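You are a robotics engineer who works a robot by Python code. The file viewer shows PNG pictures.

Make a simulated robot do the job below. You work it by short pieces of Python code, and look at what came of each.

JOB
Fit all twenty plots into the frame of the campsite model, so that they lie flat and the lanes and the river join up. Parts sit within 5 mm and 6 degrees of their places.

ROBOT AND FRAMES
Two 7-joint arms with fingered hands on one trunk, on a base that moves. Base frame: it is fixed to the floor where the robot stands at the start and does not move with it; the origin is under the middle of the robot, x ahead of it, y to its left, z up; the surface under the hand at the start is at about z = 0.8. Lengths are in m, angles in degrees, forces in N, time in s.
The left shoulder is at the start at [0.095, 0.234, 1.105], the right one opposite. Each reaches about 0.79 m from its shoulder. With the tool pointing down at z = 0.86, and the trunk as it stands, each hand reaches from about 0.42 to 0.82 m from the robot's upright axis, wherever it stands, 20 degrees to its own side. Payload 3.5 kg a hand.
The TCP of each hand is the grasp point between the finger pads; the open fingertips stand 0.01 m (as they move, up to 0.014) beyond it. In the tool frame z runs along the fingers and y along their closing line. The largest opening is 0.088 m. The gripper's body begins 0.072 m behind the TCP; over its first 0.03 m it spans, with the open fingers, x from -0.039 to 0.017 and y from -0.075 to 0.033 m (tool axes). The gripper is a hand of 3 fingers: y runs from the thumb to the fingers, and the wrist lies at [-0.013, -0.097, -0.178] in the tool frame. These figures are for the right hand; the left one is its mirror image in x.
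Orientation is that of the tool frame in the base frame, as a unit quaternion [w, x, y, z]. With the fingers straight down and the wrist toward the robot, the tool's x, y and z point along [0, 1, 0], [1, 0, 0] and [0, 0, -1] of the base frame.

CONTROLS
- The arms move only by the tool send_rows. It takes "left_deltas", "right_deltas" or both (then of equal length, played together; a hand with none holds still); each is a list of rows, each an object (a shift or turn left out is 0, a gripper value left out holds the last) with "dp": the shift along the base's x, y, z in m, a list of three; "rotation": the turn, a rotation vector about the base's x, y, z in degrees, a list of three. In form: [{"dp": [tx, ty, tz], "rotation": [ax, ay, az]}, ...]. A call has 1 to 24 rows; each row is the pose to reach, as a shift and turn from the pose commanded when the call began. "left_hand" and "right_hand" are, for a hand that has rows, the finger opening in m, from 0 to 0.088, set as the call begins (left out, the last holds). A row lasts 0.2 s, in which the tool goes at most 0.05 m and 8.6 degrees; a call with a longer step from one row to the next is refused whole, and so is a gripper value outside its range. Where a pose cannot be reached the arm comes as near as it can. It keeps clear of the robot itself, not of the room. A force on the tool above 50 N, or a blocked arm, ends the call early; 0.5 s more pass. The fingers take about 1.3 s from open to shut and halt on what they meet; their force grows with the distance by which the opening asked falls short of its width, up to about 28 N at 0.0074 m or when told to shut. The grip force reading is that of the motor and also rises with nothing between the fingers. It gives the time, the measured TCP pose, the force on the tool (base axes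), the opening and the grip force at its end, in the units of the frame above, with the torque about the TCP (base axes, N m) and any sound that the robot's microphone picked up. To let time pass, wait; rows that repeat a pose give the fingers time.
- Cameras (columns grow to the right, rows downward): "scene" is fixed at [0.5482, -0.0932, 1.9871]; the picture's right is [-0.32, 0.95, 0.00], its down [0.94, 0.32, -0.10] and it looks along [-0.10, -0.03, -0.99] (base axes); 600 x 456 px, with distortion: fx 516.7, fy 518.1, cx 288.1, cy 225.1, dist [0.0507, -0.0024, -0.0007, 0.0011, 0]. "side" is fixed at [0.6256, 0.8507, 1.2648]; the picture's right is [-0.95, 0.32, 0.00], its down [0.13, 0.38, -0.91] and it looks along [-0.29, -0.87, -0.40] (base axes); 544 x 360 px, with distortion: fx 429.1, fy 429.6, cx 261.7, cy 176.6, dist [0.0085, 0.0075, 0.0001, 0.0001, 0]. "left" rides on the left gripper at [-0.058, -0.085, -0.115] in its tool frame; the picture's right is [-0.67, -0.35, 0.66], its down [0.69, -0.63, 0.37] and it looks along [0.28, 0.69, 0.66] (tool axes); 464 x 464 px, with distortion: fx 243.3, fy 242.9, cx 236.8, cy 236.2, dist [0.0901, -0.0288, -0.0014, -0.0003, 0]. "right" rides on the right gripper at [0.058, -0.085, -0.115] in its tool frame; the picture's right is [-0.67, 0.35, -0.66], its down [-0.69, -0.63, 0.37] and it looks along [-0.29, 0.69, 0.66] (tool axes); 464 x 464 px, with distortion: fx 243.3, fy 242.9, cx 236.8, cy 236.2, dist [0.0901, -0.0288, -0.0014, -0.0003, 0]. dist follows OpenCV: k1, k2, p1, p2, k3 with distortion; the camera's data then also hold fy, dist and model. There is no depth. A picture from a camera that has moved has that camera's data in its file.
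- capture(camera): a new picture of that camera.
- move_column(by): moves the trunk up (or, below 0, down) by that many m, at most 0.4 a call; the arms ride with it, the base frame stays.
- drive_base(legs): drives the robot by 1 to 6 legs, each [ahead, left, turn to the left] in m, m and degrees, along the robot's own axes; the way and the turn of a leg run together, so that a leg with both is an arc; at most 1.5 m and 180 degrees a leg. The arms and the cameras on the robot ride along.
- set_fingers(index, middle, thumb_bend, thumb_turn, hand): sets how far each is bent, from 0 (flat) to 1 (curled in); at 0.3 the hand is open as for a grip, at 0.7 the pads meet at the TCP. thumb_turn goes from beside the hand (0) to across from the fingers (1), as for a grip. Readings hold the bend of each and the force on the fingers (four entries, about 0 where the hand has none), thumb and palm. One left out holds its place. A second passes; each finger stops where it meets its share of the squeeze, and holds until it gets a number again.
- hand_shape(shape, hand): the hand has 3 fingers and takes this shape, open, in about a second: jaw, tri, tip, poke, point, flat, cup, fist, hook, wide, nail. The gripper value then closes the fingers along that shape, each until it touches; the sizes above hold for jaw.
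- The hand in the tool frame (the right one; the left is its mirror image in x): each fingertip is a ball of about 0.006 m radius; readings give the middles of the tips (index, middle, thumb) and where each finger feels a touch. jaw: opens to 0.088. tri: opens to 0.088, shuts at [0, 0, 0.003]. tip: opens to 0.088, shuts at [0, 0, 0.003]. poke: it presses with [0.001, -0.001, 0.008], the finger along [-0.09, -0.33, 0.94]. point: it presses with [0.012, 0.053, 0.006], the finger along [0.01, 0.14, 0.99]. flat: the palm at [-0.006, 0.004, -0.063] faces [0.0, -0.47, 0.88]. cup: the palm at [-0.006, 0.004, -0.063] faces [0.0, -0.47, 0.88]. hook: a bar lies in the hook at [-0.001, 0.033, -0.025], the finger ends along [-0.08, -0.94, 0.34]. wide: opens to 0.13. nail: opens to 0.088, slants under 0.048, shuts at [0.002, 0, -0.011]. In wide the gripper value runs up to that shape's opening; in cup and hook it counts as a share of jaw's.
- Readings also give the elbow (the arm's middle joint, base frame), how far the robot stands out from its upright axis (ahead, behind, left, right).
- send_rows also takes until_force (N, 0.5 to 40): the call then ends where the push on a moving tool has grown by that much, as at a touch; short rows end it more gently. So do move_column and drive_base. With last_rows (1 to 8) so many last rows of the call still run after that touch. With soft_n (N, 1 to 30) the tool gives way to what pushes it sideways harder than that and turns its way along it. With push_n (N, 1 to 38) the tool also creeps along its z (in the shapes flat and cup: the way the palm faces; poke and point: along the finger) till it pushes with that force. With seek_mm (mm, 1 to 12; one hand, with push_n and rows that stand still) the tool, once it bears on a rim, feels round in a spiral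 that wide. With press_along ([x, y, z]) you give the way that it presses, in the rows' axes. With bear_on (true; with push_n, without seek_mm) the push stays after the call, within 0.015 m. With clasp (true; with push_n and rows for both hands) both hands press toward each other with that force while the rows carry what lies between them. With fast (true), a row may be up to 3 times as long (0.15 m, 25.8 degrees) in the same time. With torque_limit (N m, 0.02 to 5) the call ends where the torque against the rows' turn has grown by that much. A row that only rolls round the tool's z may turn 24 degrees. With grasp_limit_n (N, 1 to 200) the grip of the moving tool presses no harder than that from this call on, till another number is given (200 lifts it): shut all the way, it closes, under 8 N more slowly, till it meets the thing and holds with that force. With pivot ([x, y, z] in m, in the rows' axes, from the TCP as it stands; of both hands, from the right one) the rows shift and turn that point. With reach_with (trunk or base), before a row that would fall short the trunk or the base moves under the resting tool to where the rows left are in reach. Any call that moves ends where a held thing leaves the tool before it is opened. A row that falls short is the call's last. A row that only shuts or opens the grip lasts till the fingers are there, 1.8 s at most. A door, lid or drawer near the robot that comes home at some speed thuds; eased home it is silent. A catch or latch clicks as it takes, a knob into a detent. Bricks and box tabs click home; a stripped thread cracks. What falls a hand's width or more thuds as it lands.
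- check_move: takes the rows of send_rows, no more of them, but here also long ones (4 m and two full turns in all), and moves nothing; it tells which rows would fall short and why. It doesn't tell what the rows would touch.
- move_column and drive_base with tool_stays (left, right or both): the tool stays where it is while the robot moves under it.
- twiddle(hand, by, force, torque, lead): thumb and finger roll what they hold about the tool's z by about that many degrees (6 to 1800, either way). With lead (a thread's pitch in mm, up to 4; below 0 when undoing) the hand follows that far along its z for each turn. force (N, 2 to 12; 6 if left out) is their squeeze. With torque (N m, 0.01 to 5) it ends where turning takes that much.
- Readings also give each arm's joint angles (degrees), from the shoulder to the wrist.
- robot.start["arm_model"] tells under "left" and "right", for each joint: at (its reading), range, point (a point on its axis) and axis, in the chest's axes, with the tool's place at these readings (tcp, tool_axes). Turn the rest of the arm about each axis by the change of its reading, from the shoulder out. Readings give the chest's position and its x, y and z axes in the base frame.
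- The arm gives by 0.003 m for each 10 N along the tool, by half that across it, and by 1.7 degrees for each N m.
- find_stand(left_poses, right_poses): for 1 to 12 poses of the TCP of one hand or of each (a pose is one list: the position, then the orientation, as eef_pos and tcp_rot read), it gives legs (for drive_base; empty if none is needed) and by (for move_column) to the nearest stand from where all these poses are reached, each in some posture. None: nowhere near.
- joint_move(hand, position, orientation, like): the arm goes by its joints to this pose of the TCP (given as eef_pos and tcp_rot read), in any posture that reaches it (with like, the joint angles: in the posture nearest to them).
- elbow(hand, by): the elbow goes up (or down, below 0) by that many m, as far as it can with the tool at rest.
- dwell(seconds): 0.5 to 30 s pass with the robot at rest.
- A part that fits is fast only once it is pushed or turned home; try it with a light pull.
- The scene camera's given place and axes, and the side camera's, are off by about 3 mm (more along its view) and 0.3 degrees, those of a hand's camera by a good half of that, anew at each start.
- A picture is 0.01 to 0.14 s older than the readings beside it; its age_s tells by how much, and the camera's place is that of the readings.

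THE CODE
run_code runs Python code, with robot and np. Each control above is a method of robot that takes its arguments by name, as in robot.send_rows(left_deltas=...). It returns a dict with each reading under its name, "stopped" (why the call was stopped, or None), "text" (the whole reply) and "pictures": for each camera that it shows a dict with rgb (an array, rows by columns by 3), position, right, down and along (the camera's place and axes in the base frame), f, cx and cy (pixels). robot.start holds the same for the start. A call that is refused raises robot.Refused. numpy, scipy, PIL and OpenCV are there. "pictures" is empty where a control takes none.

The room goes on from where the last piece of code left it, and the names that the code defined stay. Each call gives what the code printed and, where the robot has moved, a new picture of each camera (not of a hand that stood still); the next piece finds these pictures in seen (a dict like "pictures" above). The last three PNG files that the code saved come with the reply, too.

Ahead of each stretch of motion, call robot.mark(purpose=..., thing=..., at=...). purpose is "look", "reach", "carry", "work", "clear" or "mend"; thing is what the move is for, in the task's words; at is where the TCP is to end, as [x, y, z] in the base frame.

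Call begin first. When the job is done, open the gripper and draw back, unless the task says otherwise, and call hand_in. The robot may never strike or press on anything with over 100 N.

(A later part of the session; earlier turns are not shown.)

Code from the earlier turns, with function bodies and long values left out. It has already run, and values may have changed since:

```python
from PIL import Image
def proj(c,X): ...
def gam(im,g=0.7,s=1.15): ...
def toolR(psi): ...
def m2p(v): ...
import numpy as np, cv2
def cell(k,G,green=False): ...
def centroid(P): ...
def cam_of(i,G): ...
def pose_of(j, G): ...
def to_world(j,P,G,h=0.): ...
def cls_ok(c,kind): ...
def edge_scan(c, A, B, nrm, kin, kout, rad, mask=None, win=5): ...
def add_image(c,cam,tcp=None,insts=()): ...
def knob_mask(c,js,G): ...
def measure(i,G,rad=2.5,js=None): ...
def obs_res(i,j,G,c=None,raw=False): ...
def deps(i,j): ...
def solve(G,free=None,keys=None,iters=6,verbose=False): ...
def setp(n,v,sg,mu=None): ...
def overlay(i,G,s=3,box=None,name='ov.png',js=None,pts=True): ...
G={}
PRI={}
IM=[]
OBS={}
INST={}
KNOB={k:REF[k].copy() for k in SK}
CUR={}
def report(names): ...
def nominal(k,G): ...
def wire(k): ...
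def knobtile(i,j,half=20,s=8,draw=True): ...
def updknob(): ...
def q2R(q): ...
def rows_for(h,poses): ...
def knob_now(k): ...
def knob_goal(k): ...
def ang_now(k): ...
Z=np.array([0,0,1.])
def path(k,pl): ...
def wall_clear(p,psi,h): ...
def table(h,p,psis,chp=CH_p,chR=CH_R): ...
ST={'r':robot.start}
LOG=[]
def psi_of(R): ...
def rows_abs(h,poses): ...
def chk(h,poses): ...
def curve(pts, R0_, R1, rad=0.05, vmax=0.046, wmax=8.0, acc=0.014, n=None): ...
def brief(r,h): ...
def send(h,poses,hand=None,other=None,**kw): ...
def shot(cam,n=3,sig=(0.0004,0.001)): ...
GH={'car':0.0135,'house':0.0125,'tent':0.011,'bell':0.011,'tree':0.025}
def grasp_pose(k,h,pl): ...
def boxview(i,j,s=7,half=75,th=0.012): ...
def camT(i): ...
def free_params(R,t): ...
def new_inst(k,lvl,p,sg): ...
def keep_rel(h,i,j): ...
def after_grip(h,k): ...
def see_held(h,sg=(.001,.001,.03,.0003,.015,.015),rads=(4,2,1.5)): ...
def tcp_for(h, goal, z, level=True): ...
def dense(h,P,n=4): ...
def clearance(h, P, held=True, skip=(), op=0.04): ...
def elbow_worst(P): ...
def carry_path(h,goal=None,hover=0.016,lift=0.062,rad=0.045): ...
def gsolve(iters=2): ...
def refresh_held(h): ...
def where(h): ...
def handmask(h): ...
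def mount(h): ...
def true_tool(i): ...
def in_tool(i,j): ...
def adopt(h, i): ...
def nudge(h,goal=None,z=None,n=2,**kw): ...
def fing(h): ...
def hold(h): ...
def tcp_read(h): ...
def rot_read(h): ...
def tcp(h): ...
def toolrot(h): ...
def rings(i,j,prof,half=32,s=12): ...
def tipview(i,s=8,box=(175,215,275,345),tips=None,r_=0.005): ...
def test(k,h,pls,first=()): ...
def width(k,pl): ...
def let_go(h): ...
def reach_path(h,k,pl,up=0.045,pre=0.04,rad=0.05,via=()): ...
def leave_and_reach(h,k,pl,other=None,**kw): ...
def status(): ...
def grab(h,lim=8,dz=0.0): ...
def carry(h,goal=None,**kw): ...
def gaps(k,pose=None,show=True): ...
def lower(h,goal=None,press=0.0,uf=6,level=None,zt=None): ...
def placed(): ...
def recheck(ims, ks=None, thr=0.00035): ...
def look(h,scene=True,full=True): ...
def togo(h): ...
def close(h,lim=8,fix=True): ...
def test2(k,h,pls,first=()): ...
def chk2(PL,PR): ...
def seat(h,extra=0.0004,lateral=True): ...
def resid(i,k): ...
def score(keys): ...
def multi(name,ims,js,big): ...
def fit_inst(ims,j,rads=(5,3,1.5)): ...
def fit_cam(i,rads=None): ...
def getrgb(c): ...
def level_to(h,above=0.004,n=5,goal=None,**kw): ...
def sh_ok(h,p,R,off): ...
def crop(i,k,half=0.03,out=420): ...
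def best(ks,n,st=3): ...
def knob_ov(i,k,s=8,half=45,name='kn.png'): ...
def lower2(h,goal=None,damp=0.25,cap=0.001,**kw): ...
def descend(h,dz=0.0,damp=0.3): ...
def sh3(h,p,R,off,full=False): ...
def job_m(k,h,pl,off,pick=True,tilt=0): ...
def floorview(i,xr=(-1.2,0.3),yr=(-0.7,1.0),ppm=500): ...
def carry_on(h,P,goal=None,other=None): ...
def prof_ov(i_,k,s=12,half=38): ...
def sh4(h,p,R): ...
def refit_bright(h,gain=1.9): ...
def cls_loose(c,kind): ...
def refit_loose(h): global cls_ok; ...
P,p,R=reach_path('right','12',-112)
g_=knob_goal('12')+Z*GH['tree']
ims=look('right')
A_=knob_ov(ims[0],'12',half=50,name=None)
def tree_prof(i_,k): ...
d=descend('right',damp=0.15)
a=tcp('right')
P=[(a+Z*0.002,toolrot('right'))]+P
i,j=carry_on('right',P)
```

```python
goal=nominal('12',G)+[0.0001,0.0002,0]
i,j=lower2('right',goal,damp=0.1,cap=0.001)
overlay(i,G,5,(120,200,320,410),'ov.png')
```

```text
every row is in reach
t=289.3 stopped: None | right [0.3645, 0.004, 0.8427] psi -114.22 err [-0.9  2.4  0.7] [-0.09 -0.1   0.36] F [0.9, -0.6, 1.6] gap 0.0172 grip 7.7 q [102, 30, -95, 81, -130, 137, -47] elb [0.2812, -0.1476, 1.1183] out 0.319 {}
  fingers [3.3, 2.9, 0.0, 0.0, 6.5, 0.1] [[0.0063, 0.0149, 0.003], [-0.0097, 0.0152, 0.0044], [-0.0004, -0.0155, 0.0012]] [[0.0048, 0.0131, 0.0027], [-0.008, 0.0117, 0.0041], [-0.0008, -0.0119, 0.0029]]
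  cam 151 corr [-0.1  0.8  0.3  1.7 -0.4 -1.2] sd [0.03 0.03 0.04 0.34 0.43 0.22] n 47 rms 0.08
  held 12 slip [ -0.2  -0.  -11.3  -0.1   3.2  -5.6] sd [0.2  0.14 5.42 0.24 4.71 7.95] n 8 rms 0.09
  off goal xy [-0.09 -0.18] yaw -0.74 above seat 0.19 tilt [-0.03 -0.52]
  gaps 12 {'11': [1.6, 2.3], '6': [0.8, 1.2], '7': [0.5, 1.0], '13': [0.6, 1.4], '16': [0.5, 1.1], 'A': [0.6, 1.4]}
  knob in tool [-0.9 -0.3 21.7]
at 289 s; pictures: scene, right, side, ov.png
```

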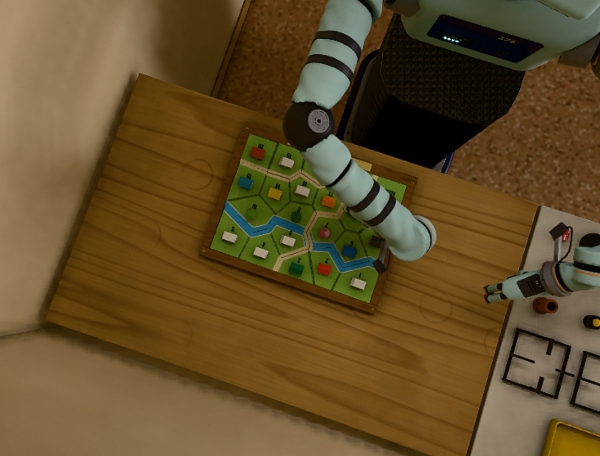

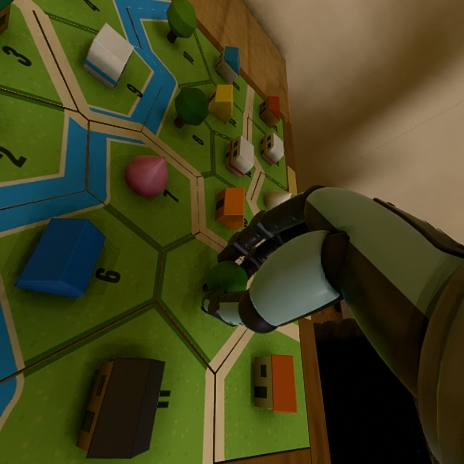

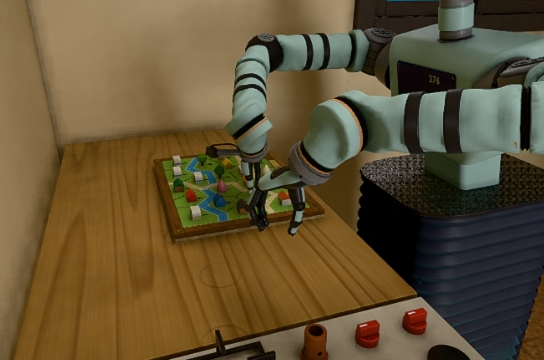

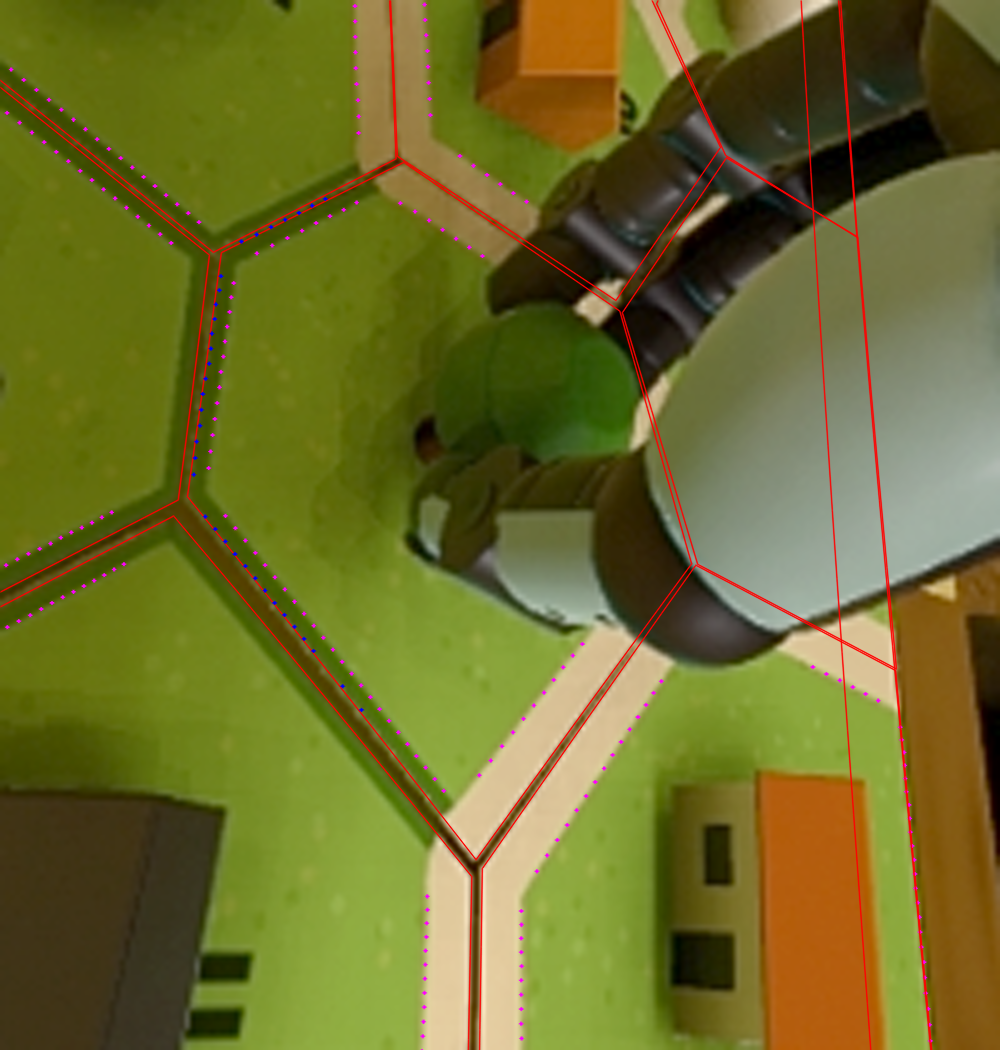

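```python
adopt('right',i); a=tcp('right'); park=np.array([0.38,-0.42,0.95])
P=curve([a,[a[0],a[1],0.92],park],toolrot('right'),toolR(-55),rad=0.05)
t=chk('right',P); print(len(P),t,clearance('right',P,False,skip=('12',),op=0.042),elbow_worst(P)); assert t.startswith('every')
robot.mark(purpose='clear',thing='plot 12',at=park.tolist())
let_go('right')
r=send('right',hold('right')*2+P,hand=0.042)
isc=shot('scene',5); isd=shot('side',5); il=shot('left'); fit_cam(il); ir=shot('right')
recheck([isc,isd,il])
for i_ in(isc,isd,il): measure(i_,G,1.5)
gsolve(2); status()
im=gam(IM[isc]['rgb'])[110:330,185:435]; Image.fromarray(cv2.resize(im,None,fx=5,fy=5,interpolation=cv2.INTER_CUBIC)).save('fin_scene.png')
im=gam(IM[isd]['rgb'])[130:260,135:345]; Image.fromarray(cv2.resize(im,None,fx=6,fy=6,interpolation=cv2.INTER_CUBIC)).save('fin_side.png')
```

```text
15 every row is in reach (0.0226, '13') -0.502
t=294.8 stopped: None | right [0.3833, -0.4203, 0.9505] psi -54.98 err [1.5 1.3 0.9] [-0.    0.11  0.35] F [0.1, 0.1, 0.0] gap 0.04 grip 0.0 q [111, 104, -109, 107, -138, 82, -116] elb [0.0421, -0.4158, 1.1985] out 0.587 {}
  cam 154 corr [-0.7  0.5 -0.2 -1.3  1.4  0.3] sd [0.27 0.31 0.41 1.04 1.06 0.8 ] n 18 rms 0.13
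 1:(0.0,0.4,-0.5°) 2:(0.3,0.3,-0.4°) 3:(0.5,-0.3,-0.1°) 4:(0.2,0.5,-0.4°) 5:(-0.7,1.4,-0.4°) 6:(-0.0,-0.2,0.1°) 7:(-0.0,0.1,0.1°) 8:(0.5,-0.3,-0.1°) 9:(0.0,-0.4,-0.5°) 10:(-0.6,0.4,-0.2°) 11:(0.5,0.8,-0.0°) 12:(-0.4,-0.0,-0.7°) 13:(0.8,-0.4,0.2°) 14:(0.1,-0.3,0.0°) 15:(-0.5,0.1,-0.6°) 16:(-0.2,0.6,0.1°) 17:(-0.3,1.3,-0.6°) 18:(-0.1,-0.2,0.1°) 19:(-0.7,0.4,-0.2°) 20:(-0.1,-0.6,-0.3°)
at 295 s; pictures: scene, right, side, fin_scene.png, fin_side.png
```

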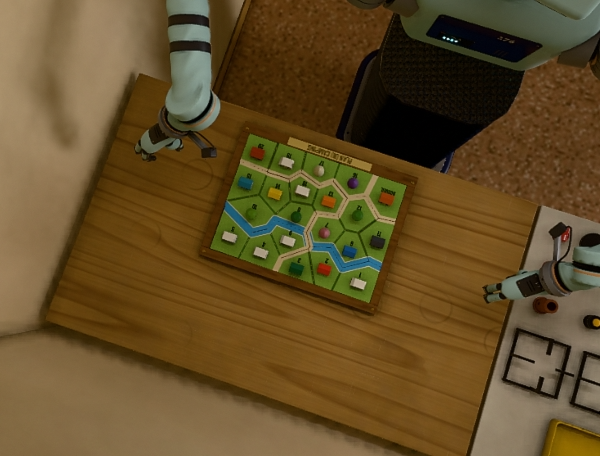

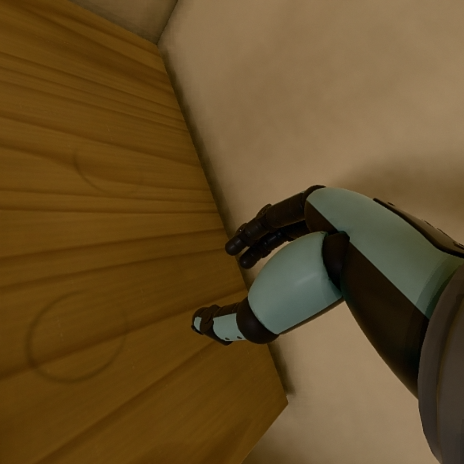

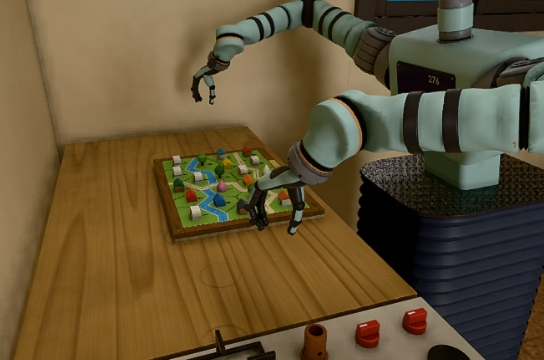

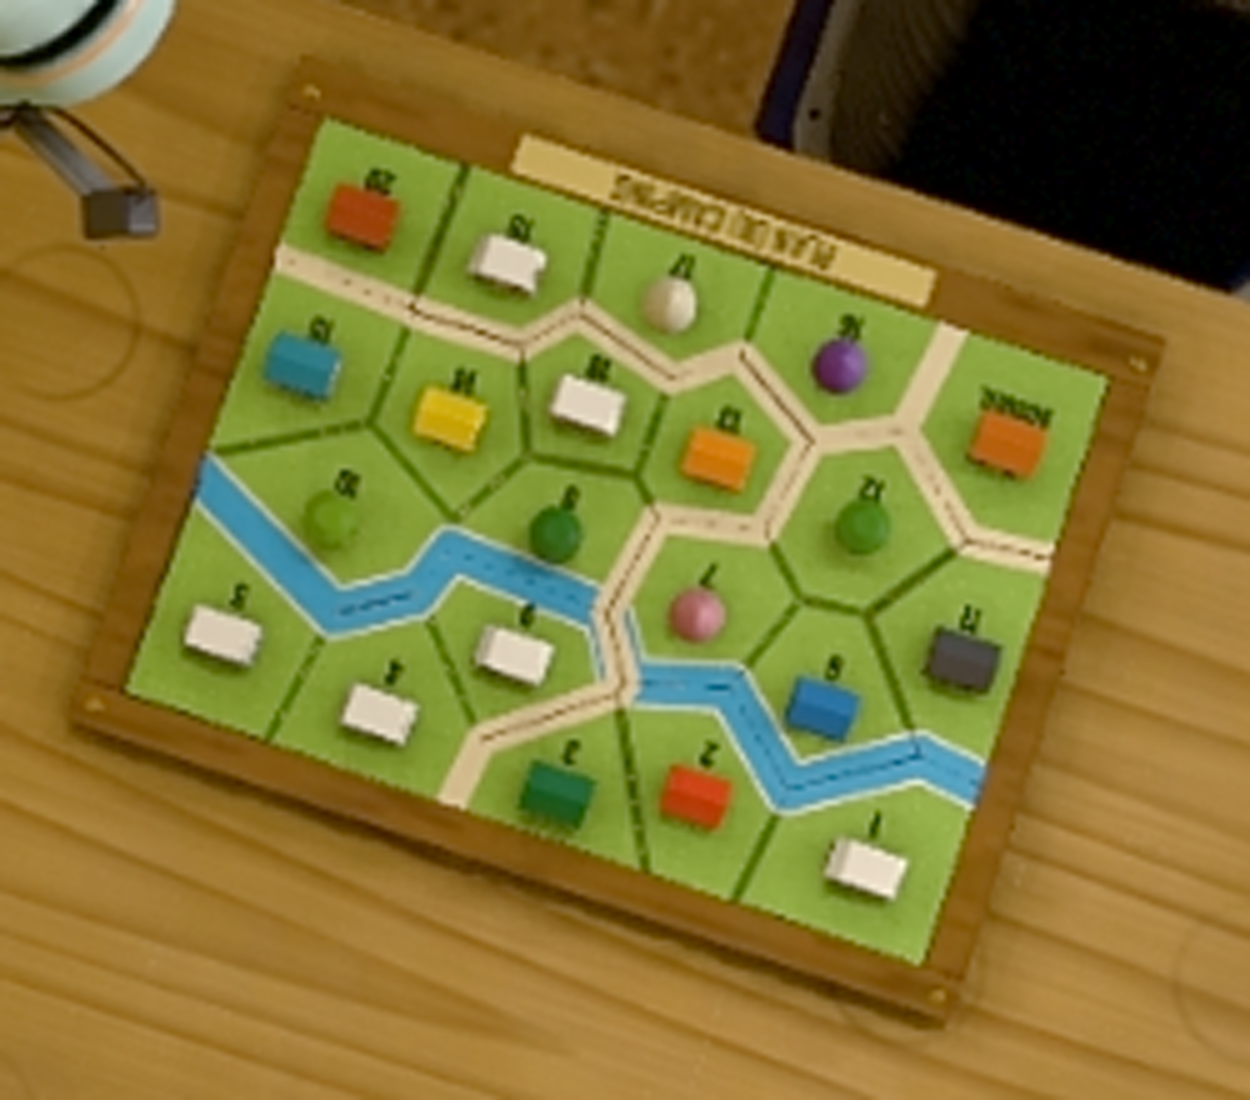

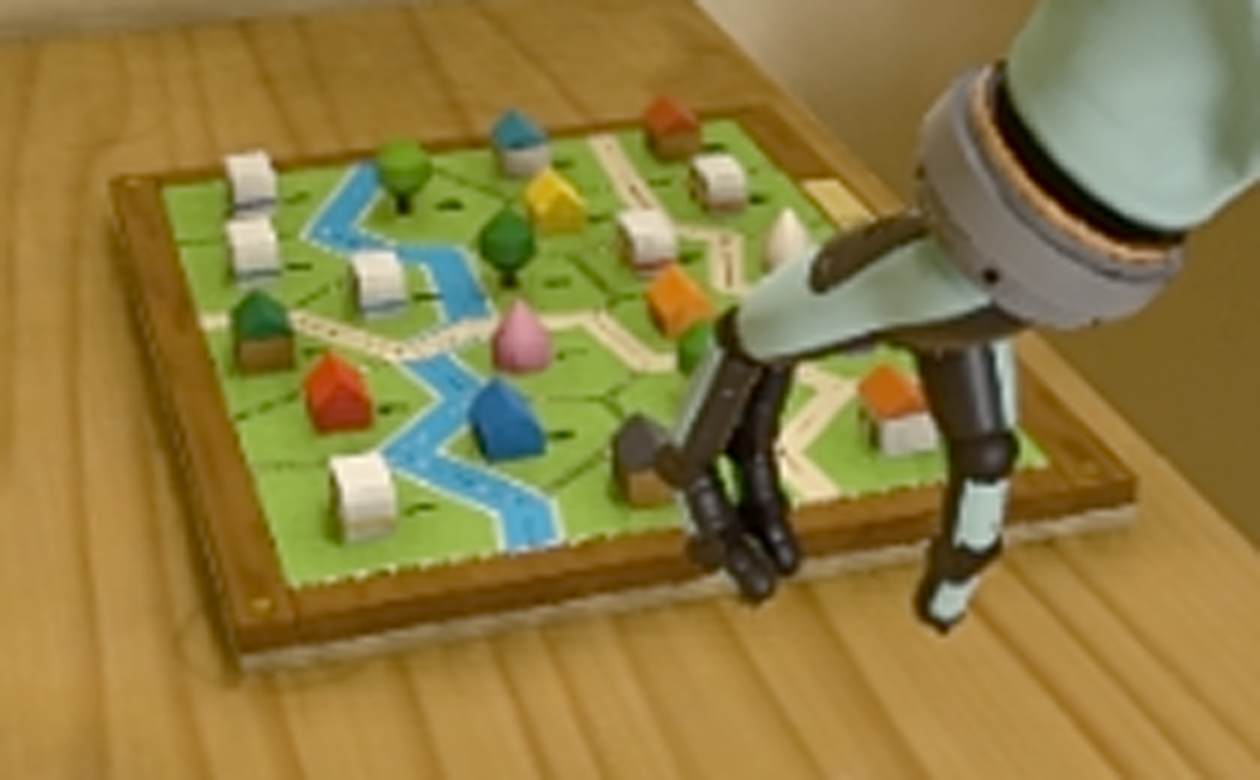

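```python
worst=np.zeros(4)
for k in sorted(placed(),key=int):
    j0=CUR[k]; nm=nominal(k,G); jt='T_'+k; INST[jt]=dict(k=k,lvl='in'); setp('p'+jt,G['p'+j0].copy(),[.005,.005,.1])
    keys=[]
    for i_ in(isc,isd,il):
        if OBS.get((i_,j0)): OBS[(i_,jt)]=OBS[(i_,j0)]; keys.append((i_,jt))
    solve(G,free={'p'+jt},keys=keys,iters=3); d=G['p'+jt]-nm
    INST[jt]['lvl']='free'; setp('p'+jt,[*G['p'+j0],G['zp'][0],0,0],[.005,.005,.1,.005,.05,.05])
    for i_ in range(125,isc):
        if OBS.get((i_,j0)): OBS[(i_,jt)]=OBS[(i_,j0)]; keys.append((i_,jt))
    s=solve(G,free={'p'+jt},keys=keys,iters=4)['p'+jt]; q=G['p'+jt]
    v=[np.hypot(*d[:2])*1000,abs(np.degrees(d[2])),abs(q[3]-G['zp'][0])*1000,np.degrees(np.hypot(*q[4:]))]; worst=np.maximum(worst,v)
    print('%2s off %.1f mm, turn %.1f deg | height %+.1f (sd %.1f) mm, tilt %.1f (sd %.1f) deg, pictures %d'%(k,v[0],v[1],(q[3]-G['zp'][0])*1000,s[3]*1000,v[3],np.degrees(np.hypot(*s[4:])),len(keys)))
    for x in keys: del OBS[x]
    del INST[jt],G['p'+jt],PRI['p'+jt]
print(len(placed()),worst.round(1))
r=ST['r']; print(r['left_eef_pos'],r['right_eef_pos'],r['left_finger_gap'],r['right_finger_gap'],[ (L['clock'],L['stopped']) for L in LOG if L['stopped']])
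print(max(np.linalg.norm(L[h+'_force']) for L in LOG for h in('left','right')))
first=[a for a in range(len(IM)) if IM[a]['cam']=='side'][0]
Image.fromarray(np.vstack([cv2.resize(gam(IM[a]['rgb'])[280:360,100:544],None,fx=3,fy=3) for a in(first,isd)])).save('stove.png')
```

```text
1 off 0.3 mm, turn 0.4 deg | height -0.0 (sd 0.1) mm, tilt 0.4 (sd 0.2) deg, pictures 12
 2 off 0.4 mm, turn 0.7 deg | height -0.1 (sd 0.1) mm, tilt 0.2 (sd 0.3) deg, pictures 8
 3 off 0.5 mm, turn 0.1 deg | height +0.0 (sd 0.1) mm, tilt 0.0 (sd 0.2) deg, pictures 15
 4 off 0.6 mm, turn 0.9 deg | height -0.0 (sd 0.1) mm, tilt 0.3 (sd 0.1) deg, pictures 14
 5 off 1.6 mm, turn 0.4 deg | height -0.0 (sd 0.0) mm, tilt 0.1 (sd 0.1) deg, pictures 19
 6 off 0.2 mm, turn 0.1 deg | height +0.0 (sd 0.1) mm, tilt 0.0 (sd 0.2) deg, pictures 5
 7 off 0.2 mm, turn 0.1 deg | height -0.2 (sd 0.2) mm, tilt 0.2 (sd 0.3) deg, pictures 5
 8 off 0.7 mm, turn 0.1 deg | height +0.1 (sd 0.0) mm, tilt 0.1 (sd 0.2) deg, pictures 13
 9 off 0.4 mm, turn 0.5 deg | height +0.0 (sd 0.1) mm, tilt 0.1 (sd 0.2) deg, pictures 12
10 off 0.7 mm, turn 0.2 deg | height -0.0 (sd 0.1) mm, tilt 0.1 (sd 0.1) deg, pictures 13
11 off 0.8 mm, turn 0.2 deg | height +0.0 (sd 0.1) mm, tilt 0.2 (sd 0.2) deg, pictures 11
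12 off 0.4 mm, turn 0.8 deg | height -0.1 (sd 0.7) mm, tilt 0.2 (sd 1.4) deg, pictures 2
13 off 0.7 mm, turn 0.2 deg | height +0.1 (sd 0.1) mm, tilt 0.1 (sd 0.2) deg, pictures 13
14 off 0.3 mm, turn 0.2 deg | height -0.1 (sd 0.1) mm, tilt 0.1 (sd 0.2) deg, pictures 14
15 off 0.7 mm, turn 0.7 deg | height -0.0 (sd 0.0) mm, tilt 0.0 (sd 0.1) deg, pictures 19
16 off 0.6 mm, turn 0.1 deg | height +0.0 (sd 0.1) mm, tilt 0.1 (sd 0.2) deg, pictures 9
17 off 1.1 mm, turn 0.6 deg | height -0.0 (sd 0.1) mm, tilt 0.1 (sd 0.2) deg, pictures 13
18 off 0.4 mm, turn 0.1 deg | height -0.0 (sd 0.1) mm, tilt 0.1 (sd 0.3) deg, pictures 14
19 off 0.8 mm, turn 0.4 deg | height +0.0 (sd 0.2) mm, tilt 0.1 (sd 0.5) deg, pictures 8
20 off 0.6 mm, turn 0.3 deg | height -0.0 (sd 0.1) mm, tilt 0.1 (sd 0.2) deg, pictures 16
20 [1.6 0.9 0.2 0.4]
[0.4209, 0.309, 0.9248] [0.3833, -0.4203, 0.9505] 0.0334 0.04 [(68.0, "stopped in row 5 (right hand): the force on the tool changed by as much as was asked; the commanded pose now lies on the row's line, as far along as the tool got"), (208.1, 'stopped in row 6 (left hand): the held thing left the tool; the commanded pose is now the measured one')]
3.4727510708370675
at 295 s; pictures: stove.png
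```

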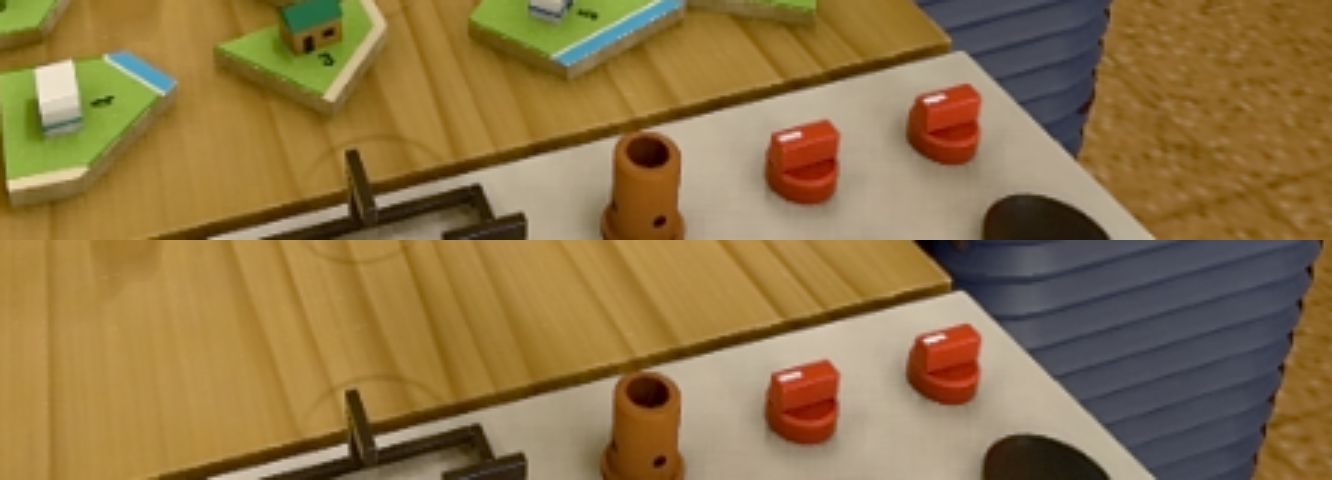

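Request:
hand_in()

```text
Handed in.
```

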